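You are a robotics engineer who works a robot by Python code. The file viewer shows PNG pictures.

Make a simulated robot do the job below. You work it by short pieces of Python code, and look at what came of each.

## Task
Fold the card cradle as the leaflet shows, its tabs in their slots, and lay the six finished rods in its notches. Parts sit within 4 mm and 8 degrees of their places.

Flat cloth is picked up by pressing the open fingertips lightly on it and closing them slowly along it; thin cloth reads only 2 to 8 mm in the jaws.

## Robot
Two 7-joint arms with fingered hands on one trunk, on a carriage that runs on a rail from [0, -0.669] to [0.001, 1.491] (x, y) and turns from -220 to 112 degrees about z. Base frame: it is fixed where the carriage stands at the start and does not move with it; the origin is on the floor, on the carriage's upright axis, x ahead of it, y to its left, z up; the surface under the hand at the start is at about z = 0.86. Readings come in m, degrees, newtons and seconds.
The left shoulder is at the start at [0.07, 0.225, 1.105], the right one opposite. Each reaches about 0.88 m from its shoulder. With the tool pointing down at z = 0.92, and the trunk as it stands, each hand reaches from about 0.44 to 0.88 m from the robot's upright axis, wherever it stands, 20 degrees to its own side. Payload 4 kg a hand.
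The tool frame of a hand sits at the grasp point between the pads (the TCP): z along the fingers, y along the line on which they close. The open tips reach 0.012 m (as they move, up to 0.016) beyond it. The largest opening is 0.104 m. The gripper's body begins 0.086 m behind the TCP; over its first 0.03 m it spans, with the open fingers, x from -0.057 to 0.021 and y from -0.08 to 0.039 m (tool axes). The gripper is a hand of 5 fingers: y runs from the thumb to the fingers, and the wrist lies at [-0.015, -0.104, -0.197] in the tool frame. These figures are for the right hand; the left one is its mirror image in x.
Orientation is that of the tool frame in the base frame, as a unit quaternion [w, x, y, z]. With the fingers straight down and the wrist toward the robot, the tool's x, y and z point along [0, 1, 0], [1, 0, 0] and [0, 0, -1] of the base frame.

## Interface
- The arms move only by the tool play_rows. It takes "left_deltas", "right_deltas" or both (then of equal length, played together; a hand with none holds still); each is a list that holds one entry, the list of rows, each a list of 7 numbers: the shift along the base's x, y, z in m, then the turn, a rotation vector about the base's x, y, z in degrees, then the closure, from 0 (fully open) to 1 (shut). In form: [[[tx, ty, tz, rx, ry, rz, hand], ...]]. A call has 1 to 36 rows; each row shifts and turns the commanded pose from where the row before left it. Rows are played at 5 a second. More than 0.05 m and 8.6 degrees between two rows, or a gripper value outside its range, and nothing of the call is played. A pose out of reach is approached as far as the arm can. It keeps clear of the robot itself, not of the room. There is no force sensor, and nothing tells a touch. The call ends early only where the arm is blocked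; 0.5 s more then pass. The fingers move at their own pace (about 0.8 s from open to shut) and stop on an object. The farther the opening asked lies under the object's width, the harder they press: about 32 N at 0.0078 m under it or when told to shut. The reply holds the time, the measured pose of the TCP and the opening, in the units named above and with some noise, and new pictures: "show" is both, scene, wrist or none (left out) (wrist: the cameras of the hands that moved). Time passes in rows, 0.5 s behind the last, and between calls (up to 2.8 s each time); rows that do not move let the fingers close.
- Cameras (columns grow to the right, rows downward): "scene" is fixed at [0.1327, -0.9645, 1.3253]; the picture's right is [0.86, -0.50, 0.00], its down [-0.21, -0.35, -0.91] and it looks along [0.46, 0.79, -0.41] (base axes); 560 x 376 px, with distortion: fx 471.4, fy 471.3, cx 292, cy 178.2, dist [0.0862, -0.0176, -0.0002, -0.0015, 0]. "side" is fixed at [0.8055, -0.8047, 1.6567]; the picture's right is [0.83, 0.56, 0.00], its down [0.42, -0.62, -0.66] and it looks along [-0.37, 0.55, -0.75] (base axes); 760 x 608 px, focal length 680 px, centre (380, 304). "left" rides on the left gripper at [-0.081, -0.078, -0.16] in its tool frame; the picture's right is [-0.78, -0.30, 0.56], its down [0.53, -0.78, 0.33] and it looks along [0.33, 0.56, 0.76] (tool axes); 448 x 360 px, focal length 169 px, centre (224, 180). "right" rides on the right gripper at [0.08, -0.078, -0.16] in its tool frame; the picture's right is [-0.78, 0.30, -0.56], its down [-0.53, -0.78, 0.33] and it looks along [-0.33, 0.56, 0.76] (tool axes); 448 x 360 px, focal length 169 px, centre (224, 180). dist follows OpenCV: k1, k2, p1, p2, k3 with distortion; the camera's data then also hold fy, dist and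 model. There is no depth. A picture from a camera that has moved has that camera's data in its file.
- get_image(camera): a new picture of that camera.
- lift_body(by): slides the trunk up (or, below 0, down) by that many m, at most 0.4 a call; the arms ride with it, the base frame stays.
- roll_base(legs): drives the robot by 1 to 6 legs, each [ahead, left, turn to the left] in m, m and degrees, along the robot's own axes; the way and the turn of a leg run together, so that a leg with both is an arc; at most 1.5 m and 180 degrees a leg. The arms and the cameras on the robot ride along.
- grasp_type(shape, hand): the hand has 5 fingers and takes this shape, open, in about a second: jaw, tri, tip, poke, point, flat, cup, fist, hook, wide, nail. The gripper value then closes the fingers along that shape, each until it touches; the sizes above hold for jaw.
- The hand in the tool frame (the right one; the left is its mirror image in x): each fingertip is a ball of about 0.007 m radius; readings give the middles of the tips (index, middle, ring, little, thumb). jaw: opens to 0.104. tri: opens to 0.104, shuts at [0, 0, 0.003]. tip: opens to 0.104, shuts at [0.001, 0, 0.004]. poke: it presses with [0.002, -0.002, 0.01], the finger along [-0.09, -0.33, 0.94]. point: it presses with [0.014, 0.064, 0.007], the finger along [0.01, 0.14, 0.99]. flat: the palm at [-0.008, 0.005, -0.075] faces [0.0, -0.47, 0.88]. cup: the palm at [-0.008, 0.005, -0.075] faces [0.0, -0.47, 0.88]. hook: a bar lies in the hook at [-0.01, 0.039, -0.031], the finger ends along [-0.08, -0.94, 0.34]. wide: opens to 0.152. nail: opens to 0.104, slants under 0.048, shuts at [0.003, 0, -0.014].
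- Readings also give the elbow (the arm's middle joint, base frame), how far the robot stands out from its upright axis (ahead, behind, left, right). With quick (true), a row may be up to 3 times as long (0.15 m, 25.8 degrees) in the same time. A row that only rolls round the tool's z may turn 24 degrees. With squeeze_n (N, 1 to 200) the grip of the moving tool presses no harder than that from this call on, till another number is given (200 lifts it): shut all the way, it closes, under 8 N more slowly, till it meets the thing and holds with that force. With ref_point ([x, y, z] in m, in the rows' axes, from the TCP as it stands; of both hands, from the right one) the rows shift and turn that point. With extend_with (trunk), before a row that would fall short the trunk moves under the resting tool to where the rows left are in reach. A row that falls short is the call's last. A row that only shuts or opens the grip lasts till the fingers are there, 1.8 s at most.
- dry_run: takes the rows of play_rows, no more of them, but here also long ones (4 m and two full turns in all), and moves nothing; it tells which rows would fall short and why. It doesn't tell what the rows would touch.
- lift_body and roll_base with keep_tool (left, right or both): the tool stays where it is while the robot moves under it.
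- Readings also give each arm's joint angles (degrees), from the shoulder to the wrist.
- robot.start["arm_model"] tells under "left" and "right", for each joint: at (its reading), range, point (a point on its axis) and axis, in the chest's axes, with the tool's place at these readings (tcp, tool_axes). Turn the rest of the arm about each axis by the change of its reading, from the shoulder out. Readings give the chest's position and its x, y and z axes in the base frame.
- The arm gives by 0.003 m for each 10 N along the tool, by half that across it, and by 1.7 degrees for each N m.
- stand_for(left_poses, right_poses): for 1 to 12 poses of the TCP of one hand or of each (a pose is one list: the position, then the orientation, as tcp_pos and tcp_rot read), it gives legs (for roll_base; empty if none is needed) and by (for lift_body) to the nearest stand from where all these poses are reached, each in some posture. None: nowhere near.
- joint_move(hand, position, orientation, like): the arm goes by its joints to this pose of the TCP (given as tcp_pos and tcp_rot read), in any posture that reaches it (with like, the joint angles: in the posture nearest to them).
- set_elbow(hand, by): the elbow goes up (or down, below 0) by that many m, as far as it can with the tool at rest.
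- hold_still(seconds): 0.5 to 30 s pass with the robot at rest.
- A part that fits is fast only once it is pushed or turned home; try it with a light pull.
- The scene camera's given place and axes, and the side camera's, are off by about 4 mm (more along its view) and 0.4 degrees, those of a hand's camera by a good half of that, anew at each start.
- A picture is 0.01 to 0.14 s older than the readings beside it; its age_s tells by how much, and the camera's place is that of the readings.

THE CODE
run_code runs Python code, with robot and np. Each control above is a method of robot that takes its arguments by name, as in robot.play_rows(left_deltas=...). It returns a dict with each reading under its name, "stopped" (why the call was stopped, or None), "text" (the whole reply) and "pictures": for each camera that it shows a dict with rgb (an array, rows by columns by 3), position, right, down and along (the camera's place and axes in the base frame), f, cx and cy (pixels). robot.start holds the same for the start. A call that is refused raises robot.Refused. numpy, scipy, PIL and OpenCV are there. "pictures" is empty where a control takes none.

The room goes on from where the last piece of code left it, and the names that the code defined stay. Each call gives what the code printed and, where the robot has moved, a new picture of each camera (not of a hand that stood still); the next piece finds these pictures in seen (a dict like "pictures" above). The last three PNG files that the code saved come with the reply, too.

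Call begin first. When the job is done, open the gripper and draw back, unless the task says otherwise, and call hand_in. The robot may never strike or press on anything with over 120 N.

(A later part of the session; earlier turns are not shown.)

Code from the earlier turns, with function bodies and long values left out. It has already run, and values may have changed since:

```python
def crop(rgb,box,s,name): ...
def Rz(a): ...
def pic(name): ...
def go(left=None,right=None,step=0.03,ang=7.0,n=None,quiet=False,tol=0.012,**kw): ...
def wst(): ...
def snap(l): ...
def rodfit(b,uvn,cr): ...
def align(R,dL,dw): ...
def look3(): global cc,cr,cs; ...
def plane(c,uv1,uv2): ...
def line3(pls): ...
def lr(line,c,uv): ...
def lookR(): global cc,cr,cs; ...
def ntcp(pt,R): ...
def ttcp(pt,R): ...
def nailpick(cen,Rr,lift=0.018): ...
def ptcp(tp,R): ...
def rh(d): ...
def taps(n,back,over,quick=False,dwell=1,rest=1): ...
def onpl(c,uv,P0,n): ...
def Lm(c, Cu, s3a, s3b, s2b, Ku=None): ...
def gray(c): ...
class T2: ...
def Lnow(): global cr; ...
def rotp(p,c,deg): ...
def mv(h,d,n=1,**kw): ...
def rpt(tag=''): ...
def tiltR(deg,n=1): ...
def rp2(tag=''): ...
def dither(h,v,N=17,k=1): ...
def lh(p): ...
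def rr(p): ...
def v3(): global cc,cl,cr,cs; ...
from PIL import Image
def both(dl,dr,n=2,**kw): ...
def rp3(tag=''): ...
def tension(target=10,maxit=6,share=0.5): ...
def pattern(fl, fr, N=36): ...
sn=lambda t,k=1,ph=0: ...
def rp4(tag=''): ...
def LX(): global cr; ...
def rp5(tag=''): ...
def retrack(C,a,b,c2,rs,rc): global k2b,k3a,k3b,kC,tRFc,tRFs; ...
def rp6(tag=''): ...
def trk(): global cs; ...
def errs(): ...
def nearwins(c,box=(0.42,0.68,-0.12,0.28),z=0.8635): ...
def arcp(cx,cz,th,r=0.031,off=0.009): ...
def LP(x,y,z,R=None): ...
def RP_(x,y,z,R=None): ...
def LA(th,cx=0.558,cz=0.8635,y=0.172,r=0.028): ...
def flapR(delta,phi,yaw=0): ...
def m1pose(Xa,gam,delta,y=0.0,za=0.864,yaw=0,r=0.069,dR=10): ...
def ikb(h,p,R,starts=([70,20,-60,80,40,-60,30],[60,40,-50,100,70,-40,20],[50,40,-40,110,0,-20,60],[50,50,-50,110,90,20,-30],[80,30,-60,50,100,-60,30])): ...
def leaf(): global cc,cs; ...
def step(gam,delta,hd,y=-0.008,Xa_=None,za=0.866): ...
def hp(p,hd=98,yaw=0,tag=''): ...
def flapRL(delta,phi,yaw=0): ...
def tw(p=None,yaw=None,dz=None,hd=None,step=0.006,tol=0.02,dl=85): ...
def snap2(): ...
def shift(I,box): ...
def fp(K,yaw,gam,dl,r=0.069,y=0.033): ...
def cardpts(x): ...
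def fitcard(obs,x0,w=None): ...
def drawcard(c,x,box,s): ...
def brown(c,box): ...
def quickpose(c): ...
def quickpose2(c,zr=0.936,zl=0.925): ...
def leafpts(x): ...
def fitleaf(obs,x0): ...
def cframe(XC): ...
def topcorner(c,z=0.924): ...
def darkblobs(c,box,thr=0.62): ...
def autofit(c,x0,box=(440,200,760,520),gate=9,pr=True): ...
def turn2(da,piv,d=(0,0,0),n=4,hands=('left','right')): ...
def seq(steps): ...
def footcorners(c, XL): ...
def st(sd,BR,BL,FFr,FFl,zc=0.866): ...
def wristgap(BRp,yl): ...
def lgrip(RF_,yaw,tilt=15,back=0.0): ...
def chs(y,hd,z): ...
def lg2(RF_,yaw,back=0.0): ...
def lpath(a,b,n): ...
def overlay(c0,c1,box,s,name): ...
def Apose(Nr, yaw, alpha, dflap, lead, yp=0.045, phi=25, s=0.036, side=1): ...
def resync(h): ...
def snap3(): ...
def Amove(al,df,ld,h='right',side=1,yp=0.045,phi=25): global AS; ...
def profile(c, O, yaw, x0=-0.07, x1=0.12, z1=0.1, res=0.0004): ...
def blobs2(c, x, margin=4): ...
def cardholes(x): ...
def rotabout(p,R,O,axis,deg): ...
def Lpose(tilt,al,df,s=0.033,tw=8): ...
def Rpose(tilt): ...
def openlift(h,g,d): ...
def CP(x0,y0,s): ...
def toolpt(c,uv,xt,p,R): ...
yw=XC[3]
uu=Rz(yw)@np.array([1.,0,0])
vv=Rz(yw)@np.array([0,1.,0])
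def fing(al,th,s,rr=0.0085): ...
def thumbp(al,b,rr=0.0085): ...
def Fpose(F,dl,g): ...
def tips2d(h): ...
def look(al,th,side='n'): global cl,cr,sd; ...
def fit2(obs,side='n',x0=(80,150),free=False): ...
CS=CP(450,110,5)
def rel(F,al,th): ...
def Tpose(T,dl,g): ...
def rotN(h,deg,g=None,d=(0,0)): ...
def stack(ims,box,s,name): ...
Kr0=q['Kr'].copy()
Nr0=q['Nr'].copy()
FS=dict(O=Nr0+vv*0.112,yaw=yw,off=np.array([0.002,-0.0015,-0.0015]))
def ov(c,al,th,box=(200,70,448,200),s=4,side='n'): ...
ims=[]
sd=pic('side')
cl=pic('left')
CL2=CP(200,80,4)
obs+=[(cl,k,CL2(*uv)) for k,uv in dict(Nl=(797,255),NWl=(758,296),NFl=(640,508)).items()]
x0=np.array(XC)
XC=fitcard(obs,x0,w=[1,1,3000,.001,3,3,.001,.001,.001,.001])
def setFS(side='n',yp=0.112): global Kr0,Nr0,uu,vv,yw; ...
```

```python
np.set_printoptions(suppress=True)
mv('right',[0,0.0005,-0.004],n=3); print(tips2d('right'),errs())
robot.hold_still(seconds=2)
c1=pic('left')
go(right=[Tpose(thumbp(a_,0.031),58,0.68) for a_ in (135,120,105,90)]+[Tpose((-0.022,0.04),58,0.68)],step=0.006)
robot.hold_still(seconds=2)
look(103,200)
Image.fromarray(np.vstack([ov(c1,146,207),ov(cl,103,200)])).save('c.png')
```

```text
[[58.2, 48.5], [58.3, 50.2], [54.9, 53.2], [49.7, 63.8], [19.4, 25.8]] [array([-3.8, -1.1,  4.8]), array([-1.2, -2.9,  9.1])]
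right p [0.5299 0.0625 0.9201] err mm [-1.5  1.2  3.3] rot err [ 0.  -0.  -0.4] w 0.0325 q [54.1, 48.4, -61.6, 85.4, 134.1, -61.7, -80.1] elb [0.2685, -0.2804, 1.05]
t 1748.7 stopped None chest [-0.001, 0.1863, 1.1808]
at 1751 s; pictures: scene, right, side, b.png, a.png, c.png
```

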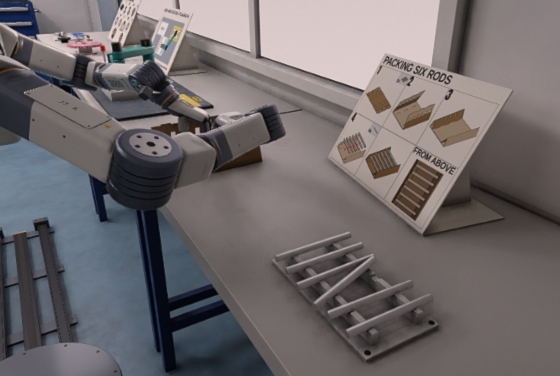

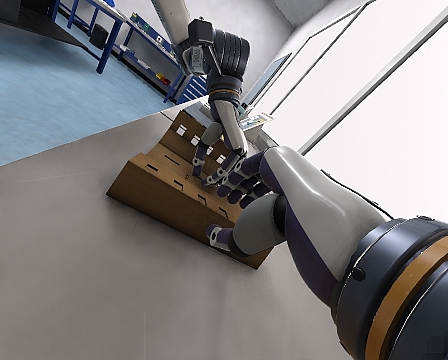

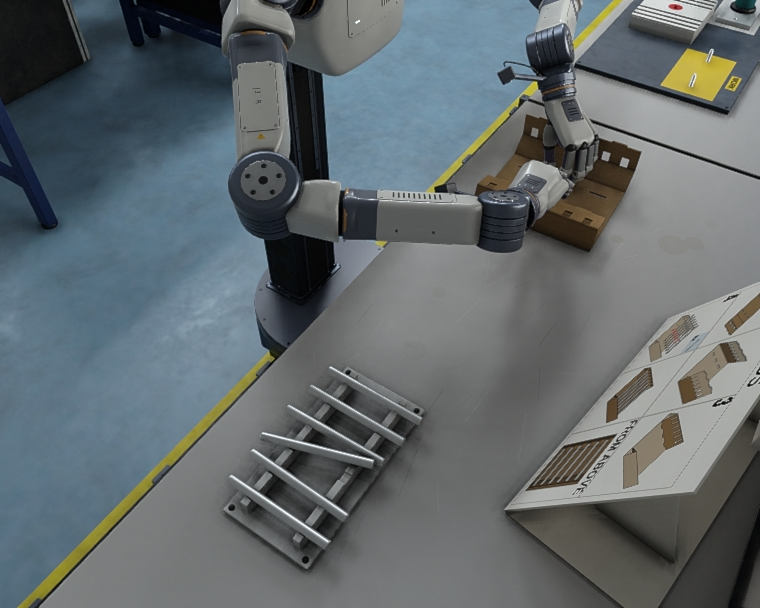

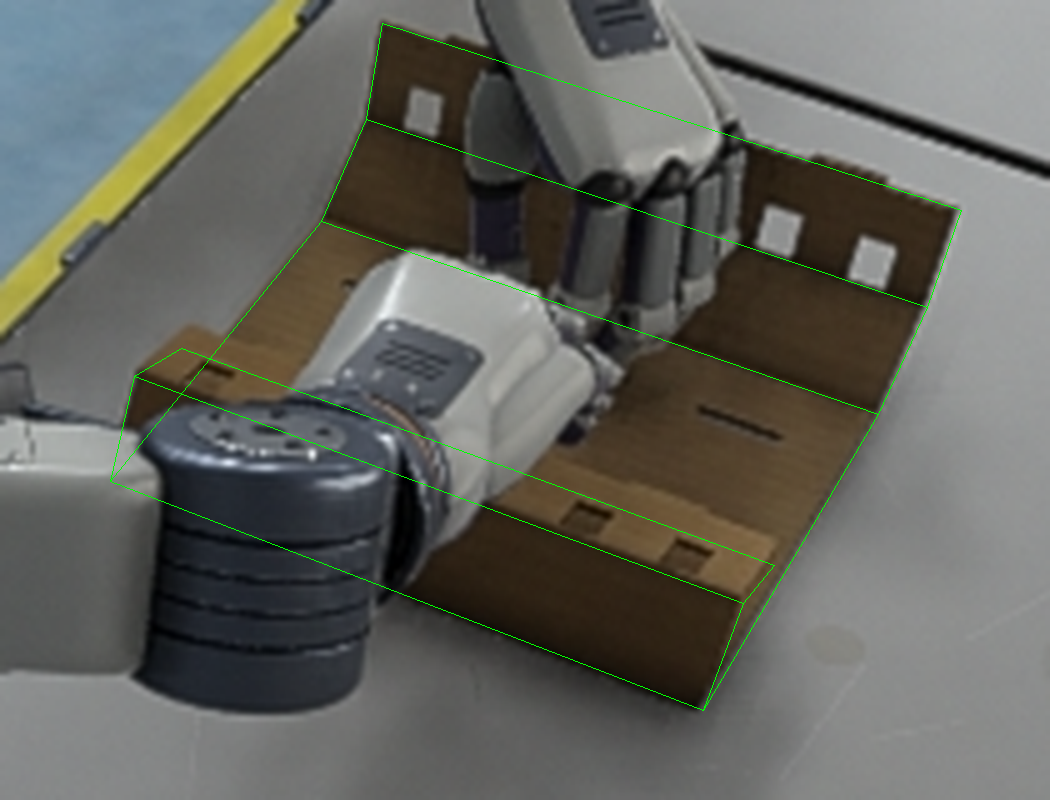

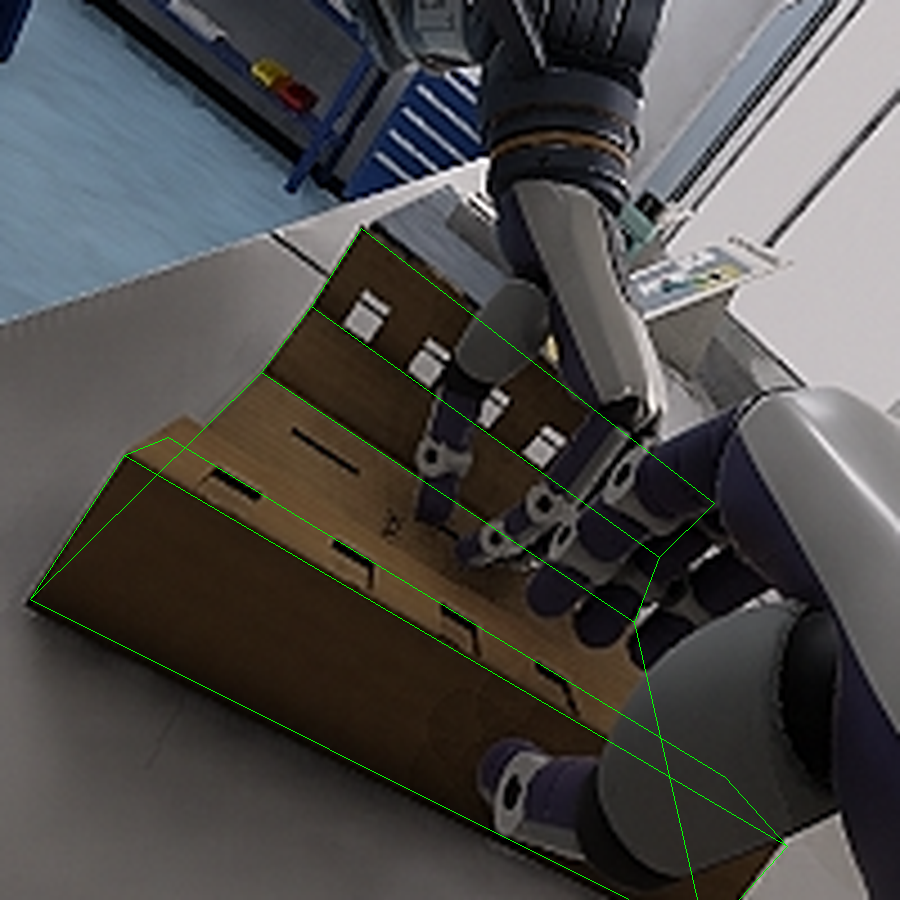

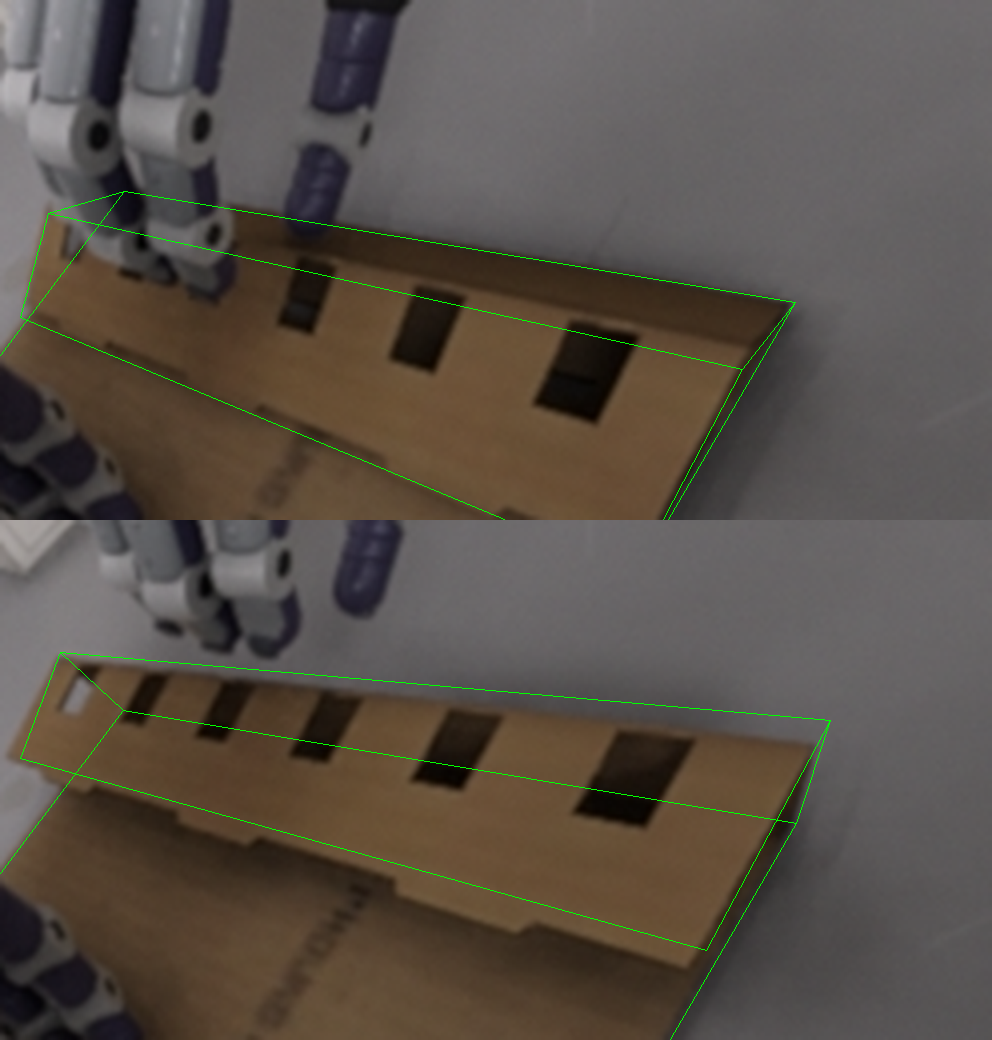

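```python
FS['off']=np.array([0.002,-0.0015,-0.0018])
T=thumbp(102,0.032)
go(right=[Tpose(T+[-0.006,0.004],62,0.68),Tpose(T,66,0.68),Tpose(T,74,0.68)],step=0.005,ang=4,quiet=True)
go(right=[Tpose(T,78,0.72),Tpose(T,82,0.72),Tpose(T,86,0.72),Tpose(T,90,0.76),Tpose(T,94,0.76),Tpose(T,98,0.76)],step=0.05,ang=8,quiet=True)
print(tips2d('right'),errs()); c1=pic('left')
T=np.array(thumbp(105,0.030))+[-0.0035,0]
go(right=[Tpose(T,98,0.76),Tpose(T,102,0.76),Tpose(T,106,0.76)],step=0.003,ang=8,quiet=True)
print(tips2d('right'),errs())
look(106,229)
Image.fromarray(np.vstack([ov(c1,109,219),ov(cl,106,229)])).save('c.png')
```

```text
[[34.6, 31.9], [37.1, 32.7], [33.9, 35.9], [38.3, 48.2], [9.2, 38.0]] [array([-1.8, -0.5,  5.4]), array([-1.1,  4.3,  6.2])]
left p [0.5152 0.2008 0.8759] err mm [-4.2 -0.9  5.6] rot err [-0.4 -0.5 -0. ] w 0.0094 q [56.8, 35.1, -73.4, 113.0, 37.2, -62.0, 49.7] elb [0.3119, 0.5901, 1.0289]
right p [0.5277 0.0879 0.8992] err mm [-3.   7.3  9.7] rot err [ 0.5 -0.8  0.2] w 0.026 q [80.2, 35.3, -87.5, 92.5, 94.3, -69.3, -37.6] elb [0.359, -0.2179, 1.133]
t 1755.4 stopped None chest [-0.0027, 0.1859, 1.1821]
time_s: 1755.4
left_tcp_pos: [0.5152, 0.2008, 0.8759]
left_tcp_rot: [0.073, 0.863, 0.499, -0.02]
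left_gripper_width: 0.0094
left_shape: jaw
left_fingertips: [[-0.0062, 0.0122, 0.0046], [0.0112, 0.012, 0.0039], [0.0275, 0.0128, 0.0013], [0.0437, 0.0149, -0.0118], [0.0001, -0.0127, 0.0032]]
left_joint angles: [56.8, 35.1, -73.4, 113.0, 37.2, -62.0, 49.7]
left_elbow: [0.3119, 0.5901, 1.0289]
right_tcp_pos: [0.5277, 0.0879, 0.8992]
right_tcp_rot: [0.01, -0.019, 0.991, -0.135]
right_gripper_width: 0.026
right_shape: jaw
right_fingertips: [[0.0058, 0.0195, 0.0045], [-0.0109, 0.0193, 0.003], [-0.0268, 0.0199, -0.0005], [-0.0423, 0.022, -0.012], [-0.0001, -0.0217, 0.0031]]
right_joint angles: [80.2, 35.3, -87.5, 92.5, 94.3, -69.3, -37.6]
right_elbow: [0.359, -0.2179, 1.133]
right joints allow a turn about the tool's z of: [140.0, -140.0]
trunk travel left (down, up): [-0.677, 0.263]
robot x, y, heading: [-0.0001, 0.1885, 0.2]
stands out: [0.594, 0.228, 1.526, 1.075]
chest position: [-0.0027, 0.1859, 1.1821]
chest axes: [[1.0, 0.0036, 0.0023], [-0.0036, 1.0, -0.0014], [-0.0023, 0.0014, 1.0]]
Traceback (most recent call last):
  File "code341", line 7, in <module>
    go(right=[Tpose(T,98,0.76),Tpose(T,102,0.76),Tpose(T,106,0.76)],step=0.003,ang=8,quiet=True)
    ~~^^^^^^^^^^^^^^^^^^^^^^^^^^^^^^^^^^^^^^^^^^^^^^^^^^^^^^^^^^^^^^^^^^^^^^^^^^^^^^^^^^^^^^^^^^
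  File "code11", line 18, in go
    rep(r); print(r['text']); raise RuntimeError('far from aim')
                              ^^^^^^^^^^^^^^^^^^^^^^^^^^^^^^^^^^
RuntimeError: far from aim
at 1755 s; pictures: scene, right, side
```

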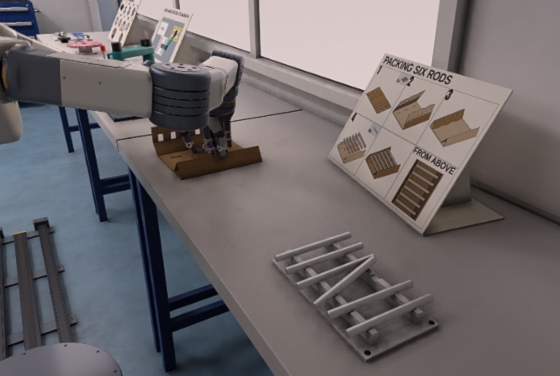

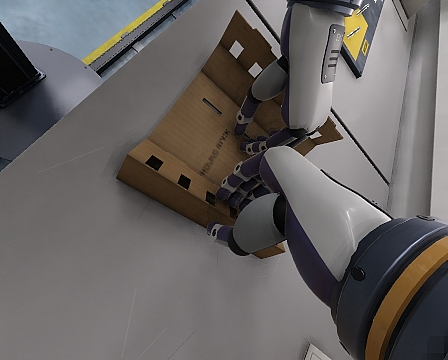

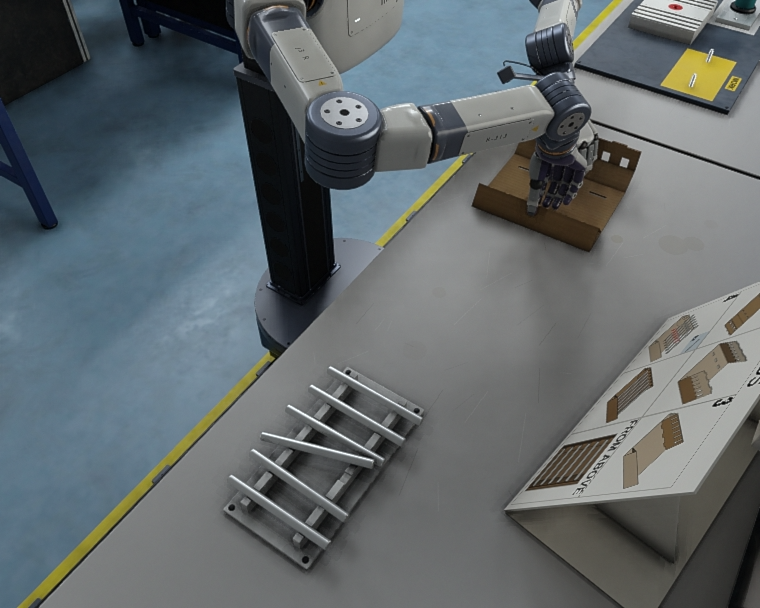

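```python
print(tips2d('right'))
look(112,228)
Image.fromarray(np.vstack([ov(c1,112,219),ov(cl,112,228)])).save('c.png')
mv('right',[0,0.003,0.004],n=2); print(tips2d('right'),errs())
```

```text
[[39.8, 26.8], [40.1, 28.5], [41.6, 31.9], [46.8, 42.7], [0.5, 39.2]]
[[40.6, 28.0], [40.8, 28.8], [42.5, 33.1], [47.7, 43.8], [1.3, 40.4]] [array([-3.4, -0.3,  5.7]), array([-2.4,  5.1,  6.9])]
at 1756 s; pictures: scene, side, b.png, a.png, c.png
```

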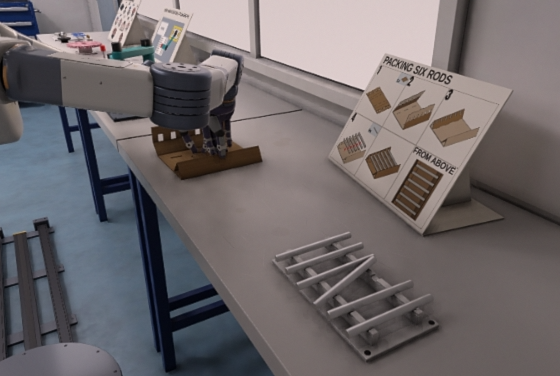

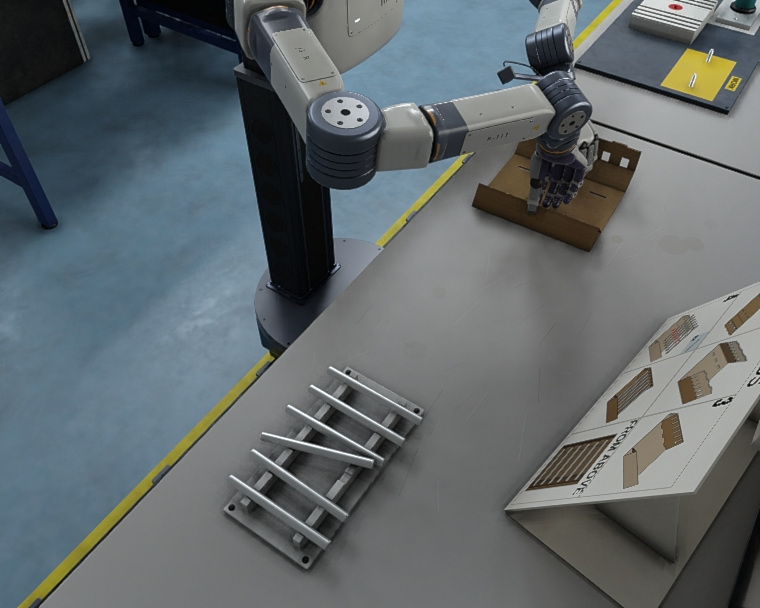

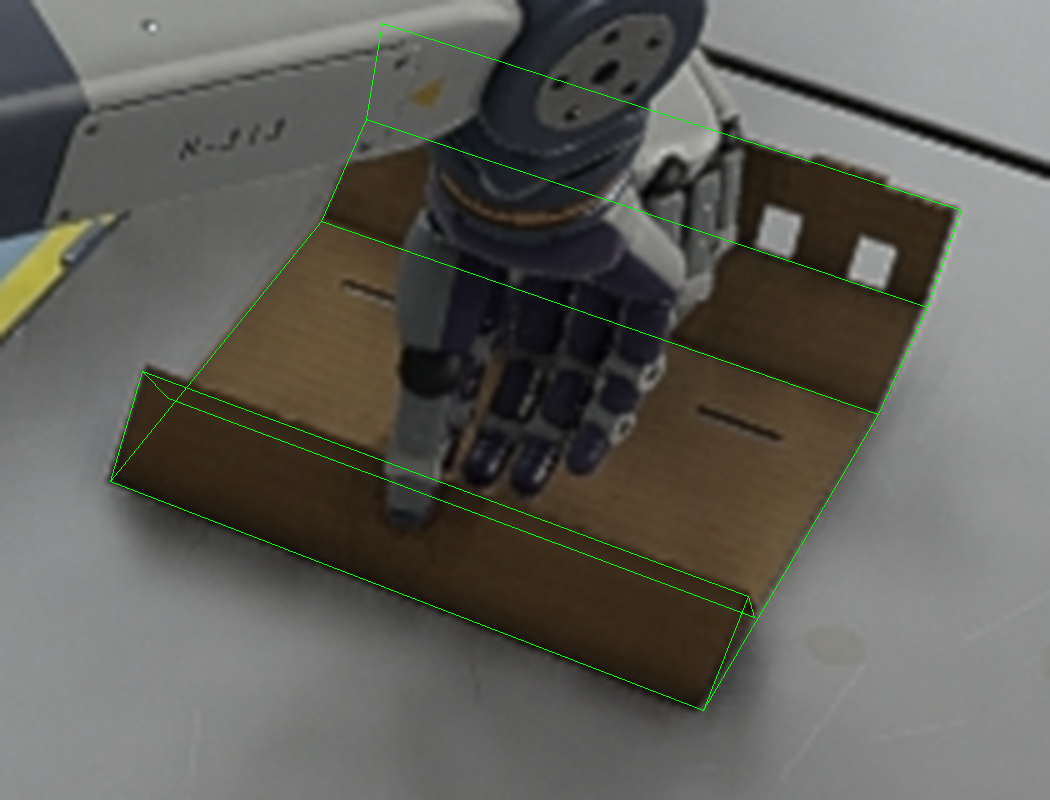

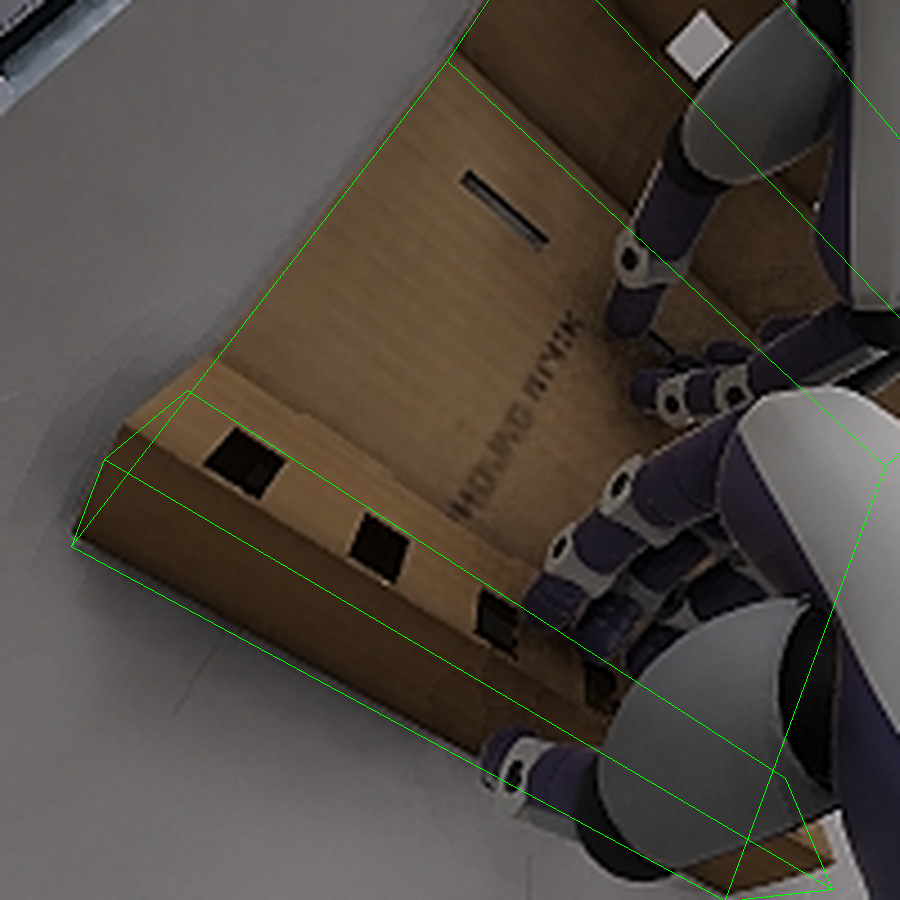

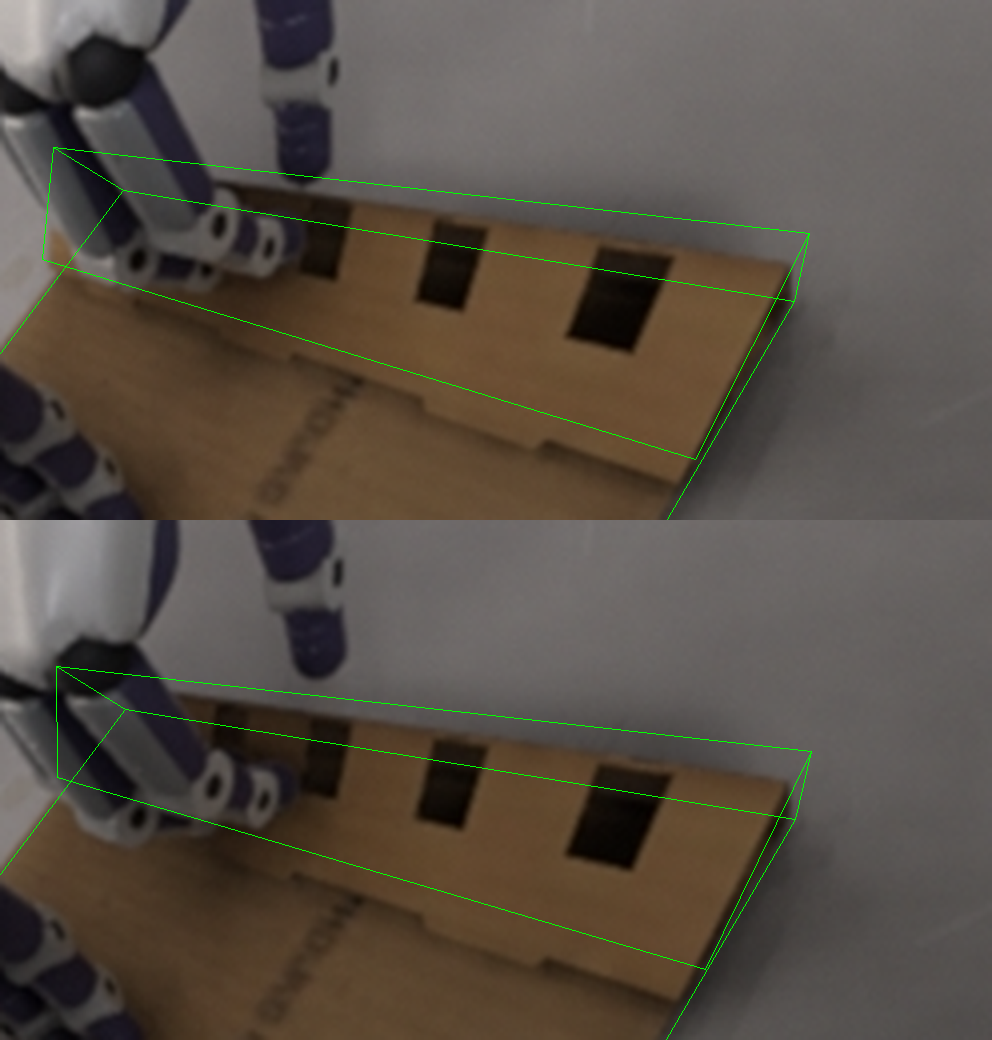

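```python
go(right=[Fpose((0.047,0.036),102,0.72),Fpose((0.054,0.047),100,0.68)],step=0.006,quiet=True,tol=0.02)
robot.hold_still(seconds=1)
c1=pic('left'); print(tips2d('right'),errs())
go(right=[Fpose(fing(108,200,0.039),100,0.68),Fpose(fing(109,212,0.037),100,0.68)],step=0.004,quiet=True,tol=0.02)
c2=pic('left'); print(tips2d('right'),errs(),fing(109,212,.037))
go(right=[Fpose(fing(109,224,0.035),100,0.68)],step=0.003,quiet=True,tol=0.02)
c3=pic('left'); print(tips2d('right'),errs(),fing(109,224,.035))
Image.fromarray(np.vstack([ov(c1,107,195),ov(c2,110,212),ov(c3,110,224)])).save('c.png')
```

```text
[[54.1, 47.6], [55.6, 47.2], [55.8, 51.0], [60.3, 62.1], [8.2, 56.9]] [array([-1.2, -0.9,  7.3]), array([-2.3,  2.7,  1.8])]
[[48.2, 28.3], [49.7, 27.9], [49.9, 31.7], [54.4, 42.8], [2.3, 37.6]] [array([-1.4, -0.7,  6.9]), array([-2. ,  1.3,  2.1])] [0.04955596 0.02731318]
[[45.2, 20.5], [45.3, 21.2], [45.5, 25.0], [49.9, 36.1], [-2.1, 30.9]] [array([-1.4, -0.6,  6.8]), array([-2. ,  1.7,  1.2])] [0.04475535 0.02151313]
at 1761 s; pictures: scene, right, side, c.png
```

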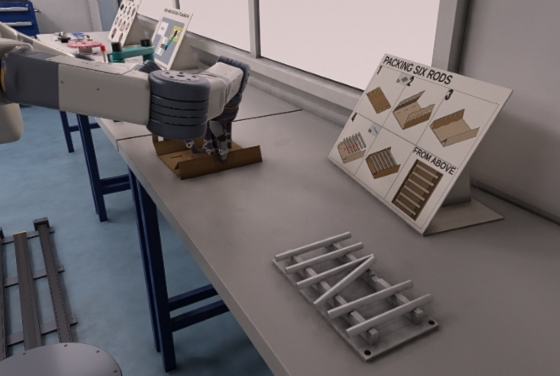

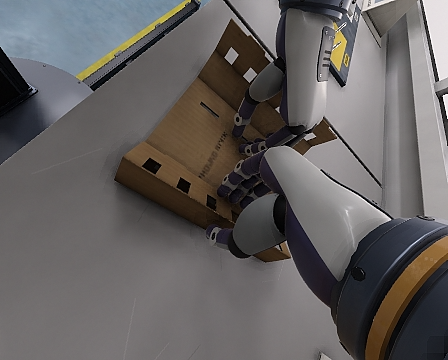

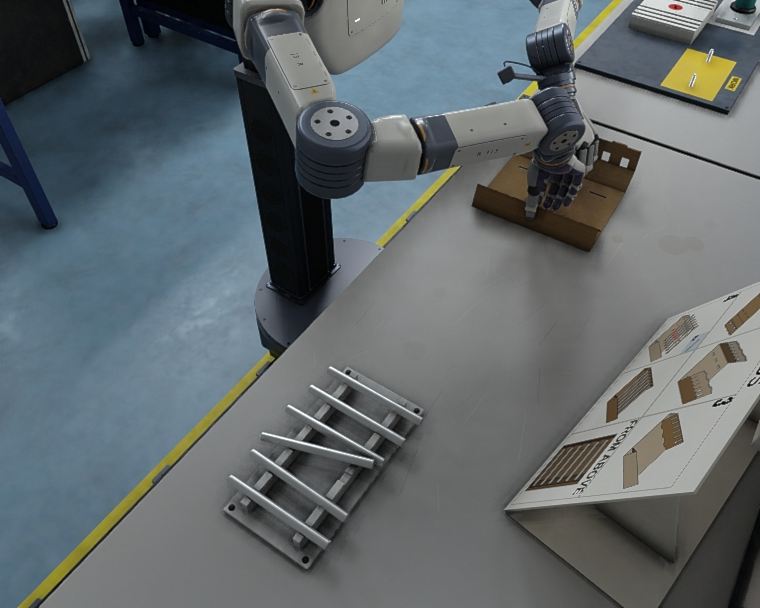

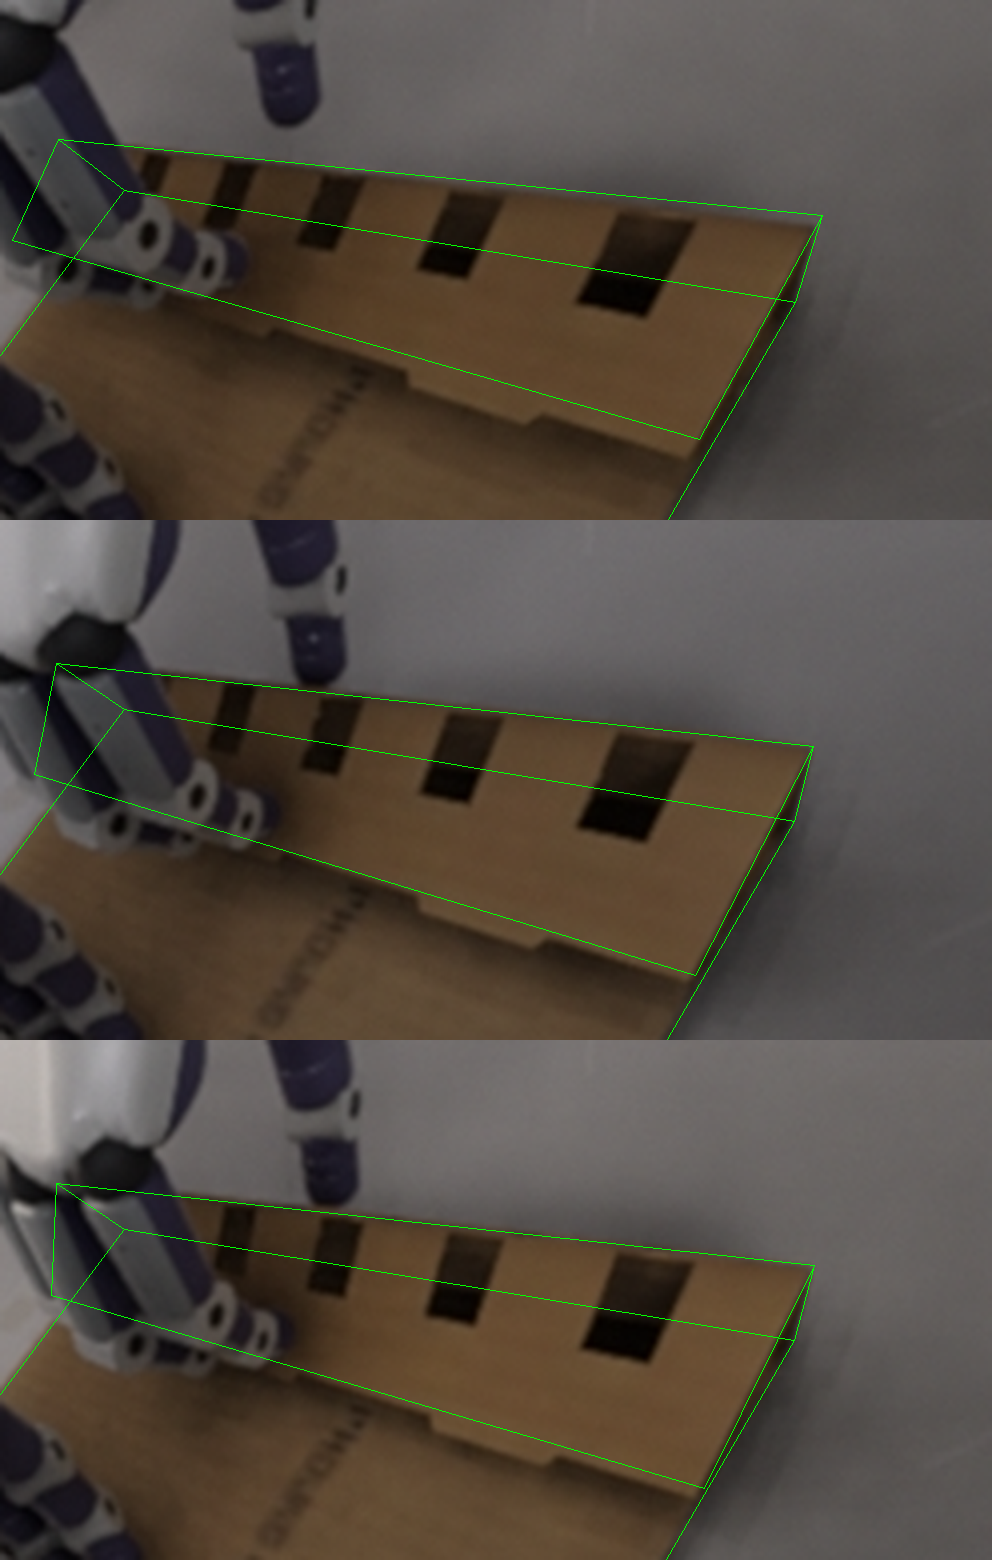

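```python
ims=[]
for k in [(104,230,0.034),(101,236,0.033)]:
    go(right=[Fpose(fing(*k),100,0.68)],step=0.003,quiet=True,tol=0.02)
    c1=pic('left'); print(tips2d('right'),errs(),fing(*k)); ims.append(ov(c1,k[0],k[1],box=(250,100,430,200),s=5.5))
Image.fromarray(np.vstack(ims)).save('c.png')
cr=pic('right'); crop(cr['rgb'],(100,130,250,250),7,'b.png')
```

```text
[[39.6, 21.4], [41.5, 21.9], [40.0, 25.9], [44.4, 37.0], [-7.7, 31.8]] [array([-1.4, -0.5,  6.8]), array([-1.4,  2.4,  3.5])] [0.03852688 0.0201706 ]
[[34.9, 18.9], [34.7, 19.5], [35.2, 23.4], [39.7, 34.5], [-12.4, 29.3]] [array([-1.6, -0.6,  6.8]), array([-3.1,  2.6,  2.5])] [0.03351416 0.01862324]
at 1763 s; pictures: scene, right, side, c.png, b.png
```

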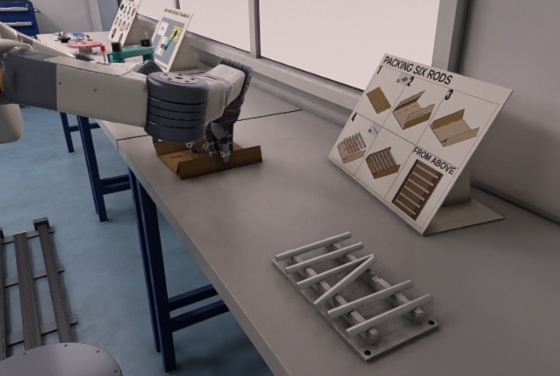

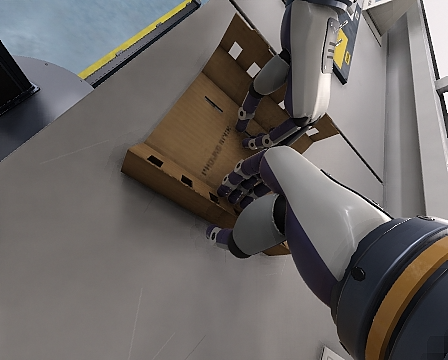

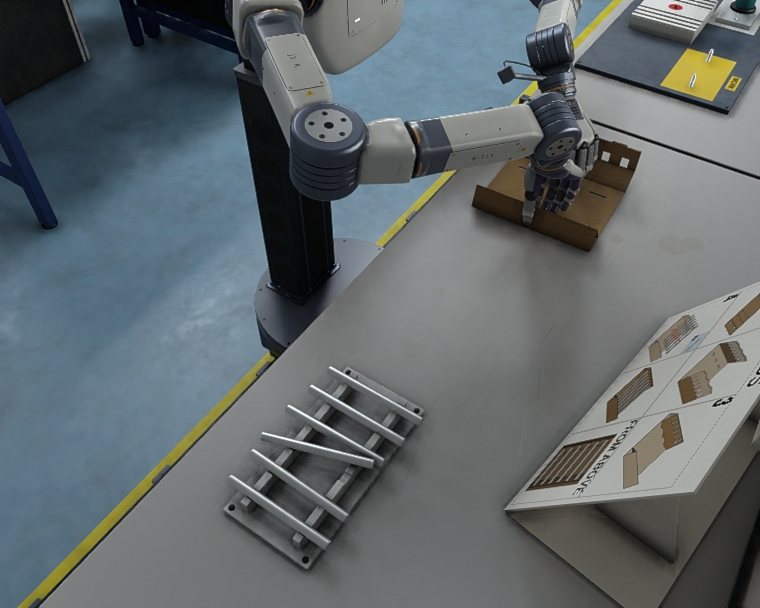

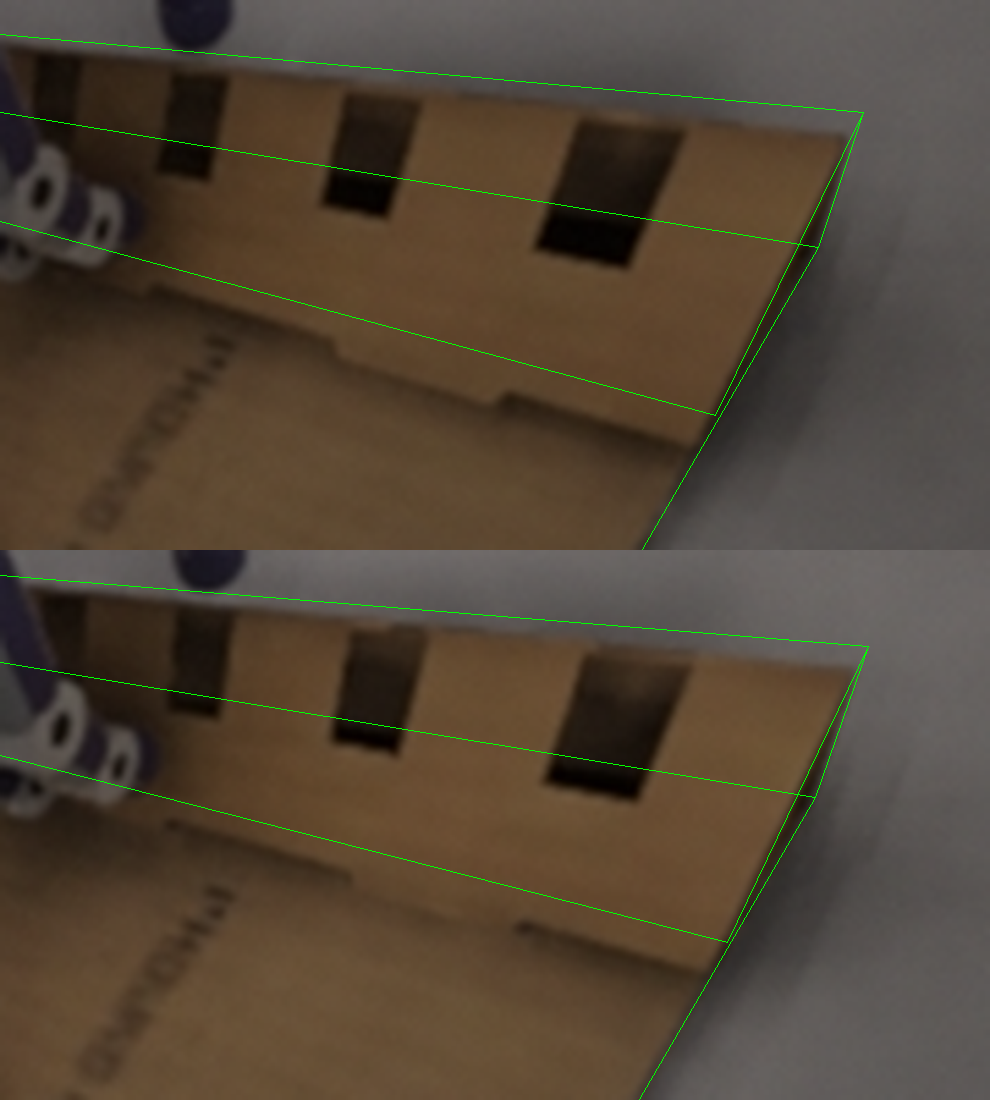

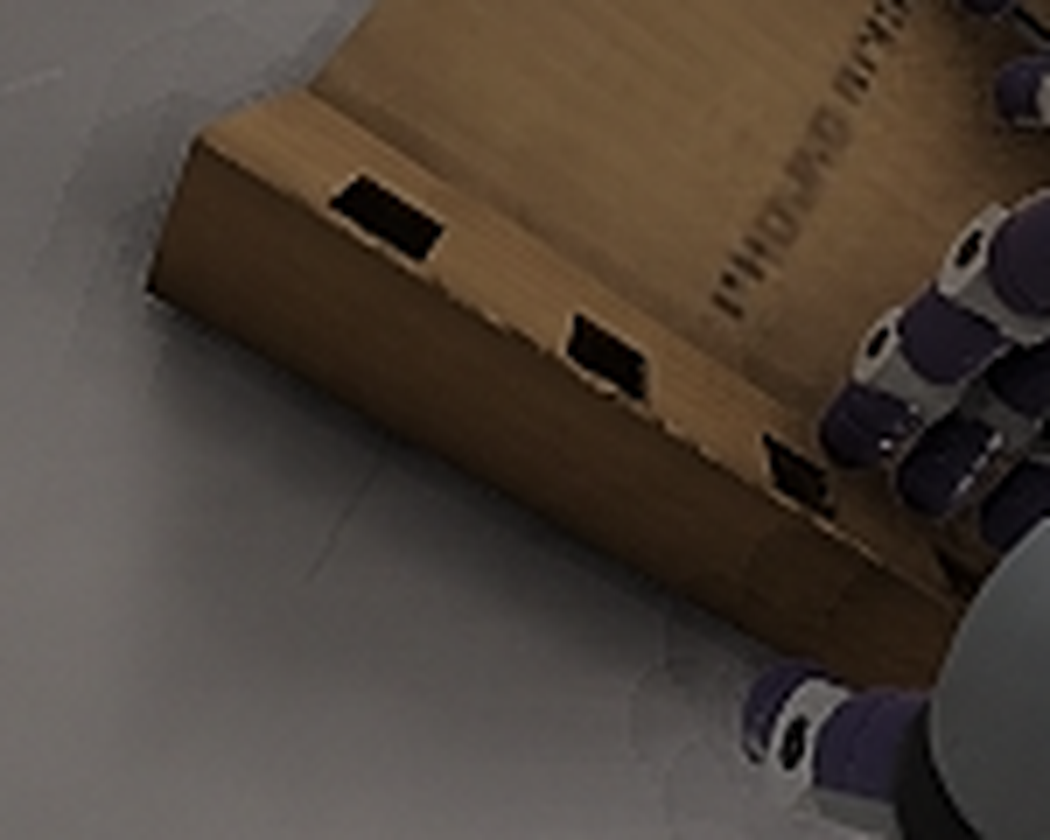

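```python
ims=[]
for i in range(3):
    rotN('right',0,d=(-0.002,0))
    c1=pic('left'); ims.append(ov(c1,102,237,box=(250,100,430,190),s=5.5))
Image.fromarray(np.vstack(ims)).save('c.png')
cr=pic('right'); crop(cr['rgb'],(100,130,250,250),7,'b.png')
```

```text
[[34.0, 18.2], [33.8, 18.8], [34.3, 22.6], [38.7, 33.7], [-13.3, 28.6]] [array([-3.1, -1.9,  5.3]), array([-2.3,  3.7,  1.8])] 0.0331
[[32.7, 19.3], [33.1, 19.5], [33.1, 23.8], [37.5, 34.9], [-14.6, 29.7]] [array([-1.2, -1.4,  6.8]), array([-1.5,  4.5,  2.9])] 0.0333
[[29.7, 21.6], [29.5, 21.0], [30.0, 24.4], [34.5, 35.6], [-17.7, 30.2]] [array([-1.2, -1.2,  6.8]), array([-1.7,  3.4,  3.5])] 0.0342
at 1766 s; pictures: scene, right, side, c.png, b.png
```

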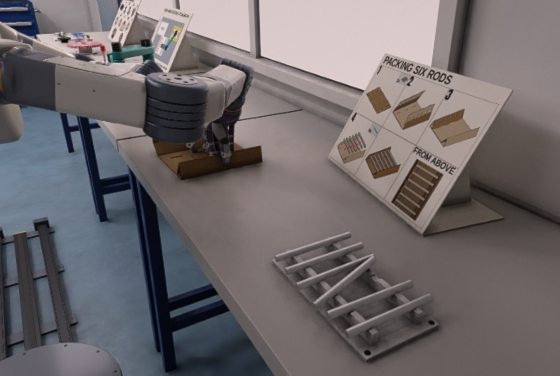

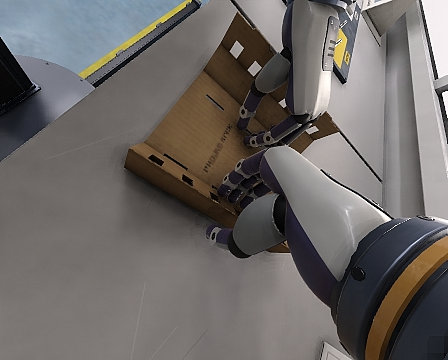

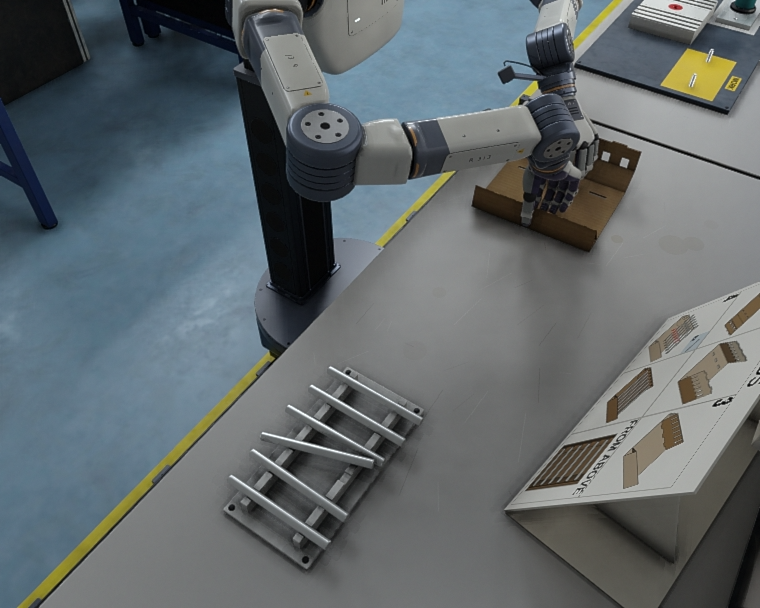

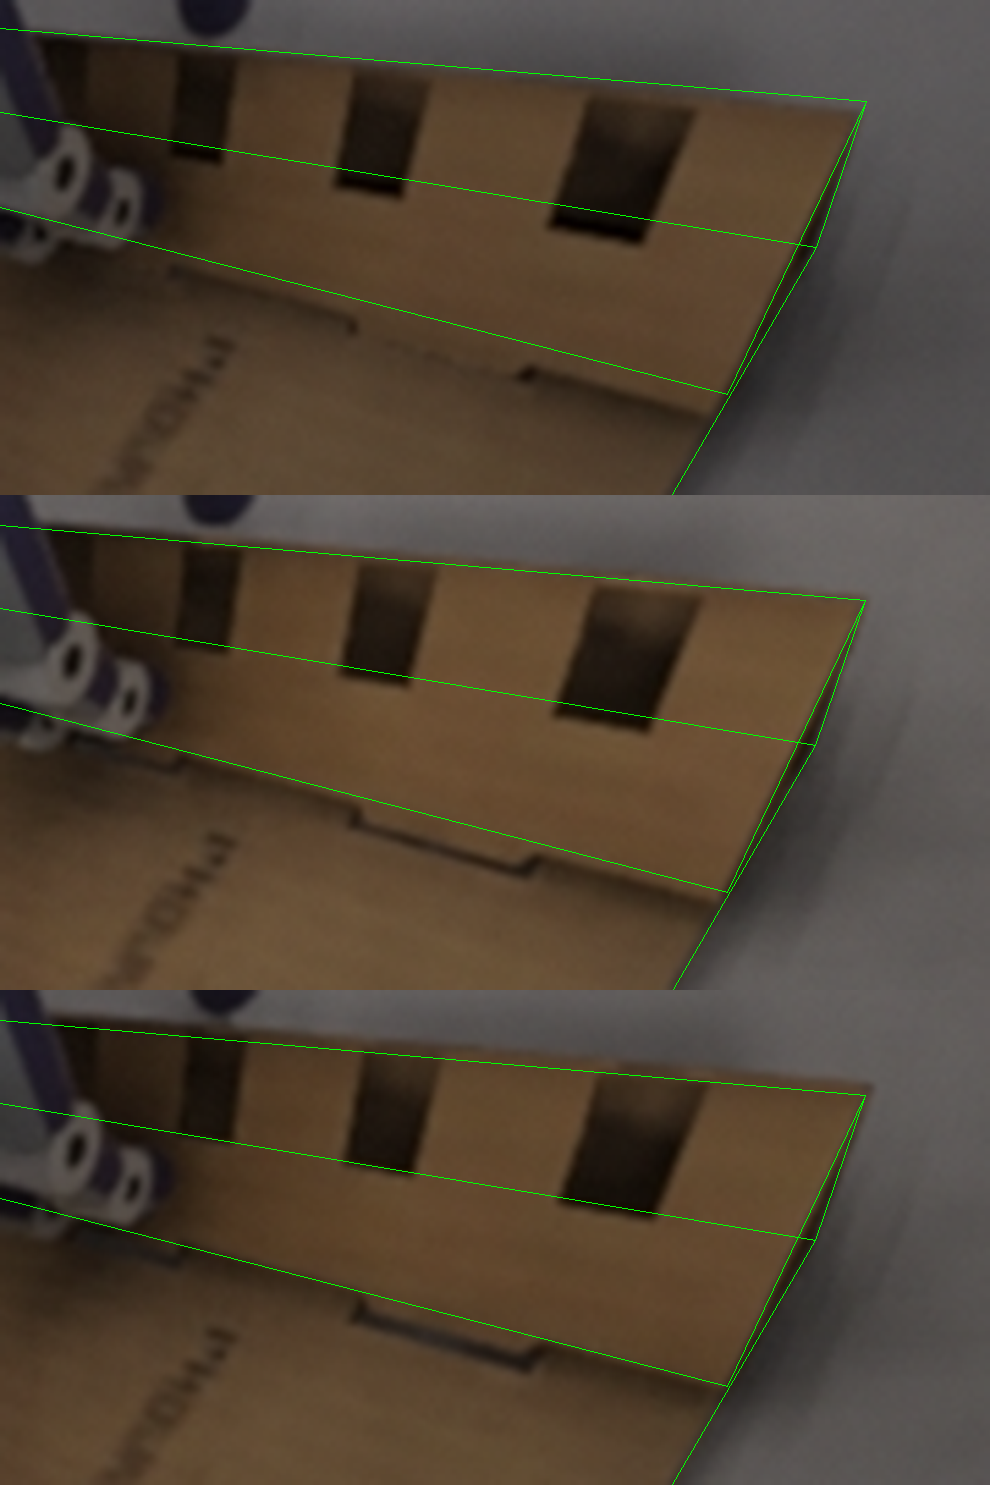

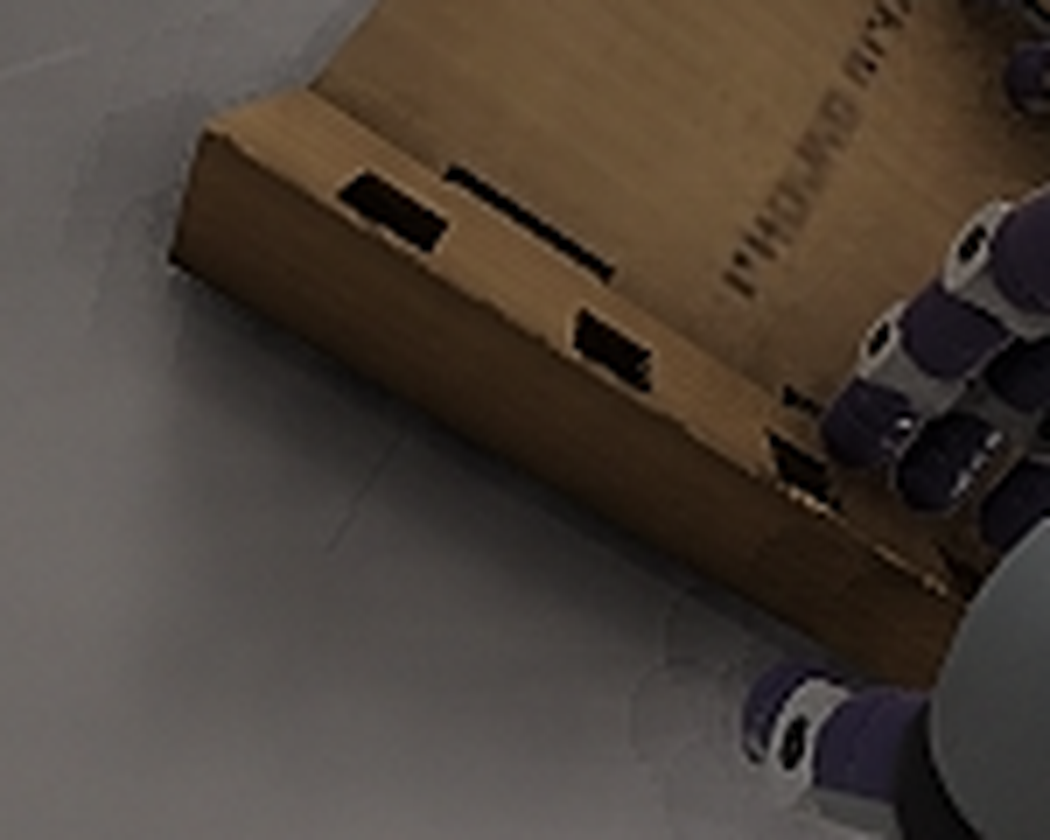

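```python
ims=[]
for d in [(0.0015,-0.002),(0.0015,-0.002),(0.001,-0.002)]:
    rotN('right',0,d=d)
    c1=pic('left'); ims.append(ov(c1,102,237,box=(250,100,430,190),s=5.5))
Image.fromarray(np.vstack(ims)).save('c.png')
cr=pic('right'); crop(cr['rgb'],(100,130,250,250),7,'b.png')
```

```text
[[30.7, 19.3], [30.9, 19.0], [32.2, 23.0], [36.6, 34.2], [-15.5, 28.8]] [array([-1.8, -0.4,  5. ]), array([-1.2,  4.1,  4.1])] 0.0322
[[32.4, 17.8], [32.6, 20.1], [34.4, 22.3], [38.8, 33.5], [-13.3, 27.9]] [array([-2. , -0.3,  5.9]), array([-1.4,  4.8,  5.3])] 0.0328
[[33.8, 16.1], [32.1, 15.8], [33.4, 20.0], [37.8, 31.1], [-14.3, 25.6]] [array([-1.9, -0.6,  5.7]), array([-1.6,  2.8,  4.9])] 0.0328
at 1769 s; pictures: scene, right, side, c.png, b.png
```

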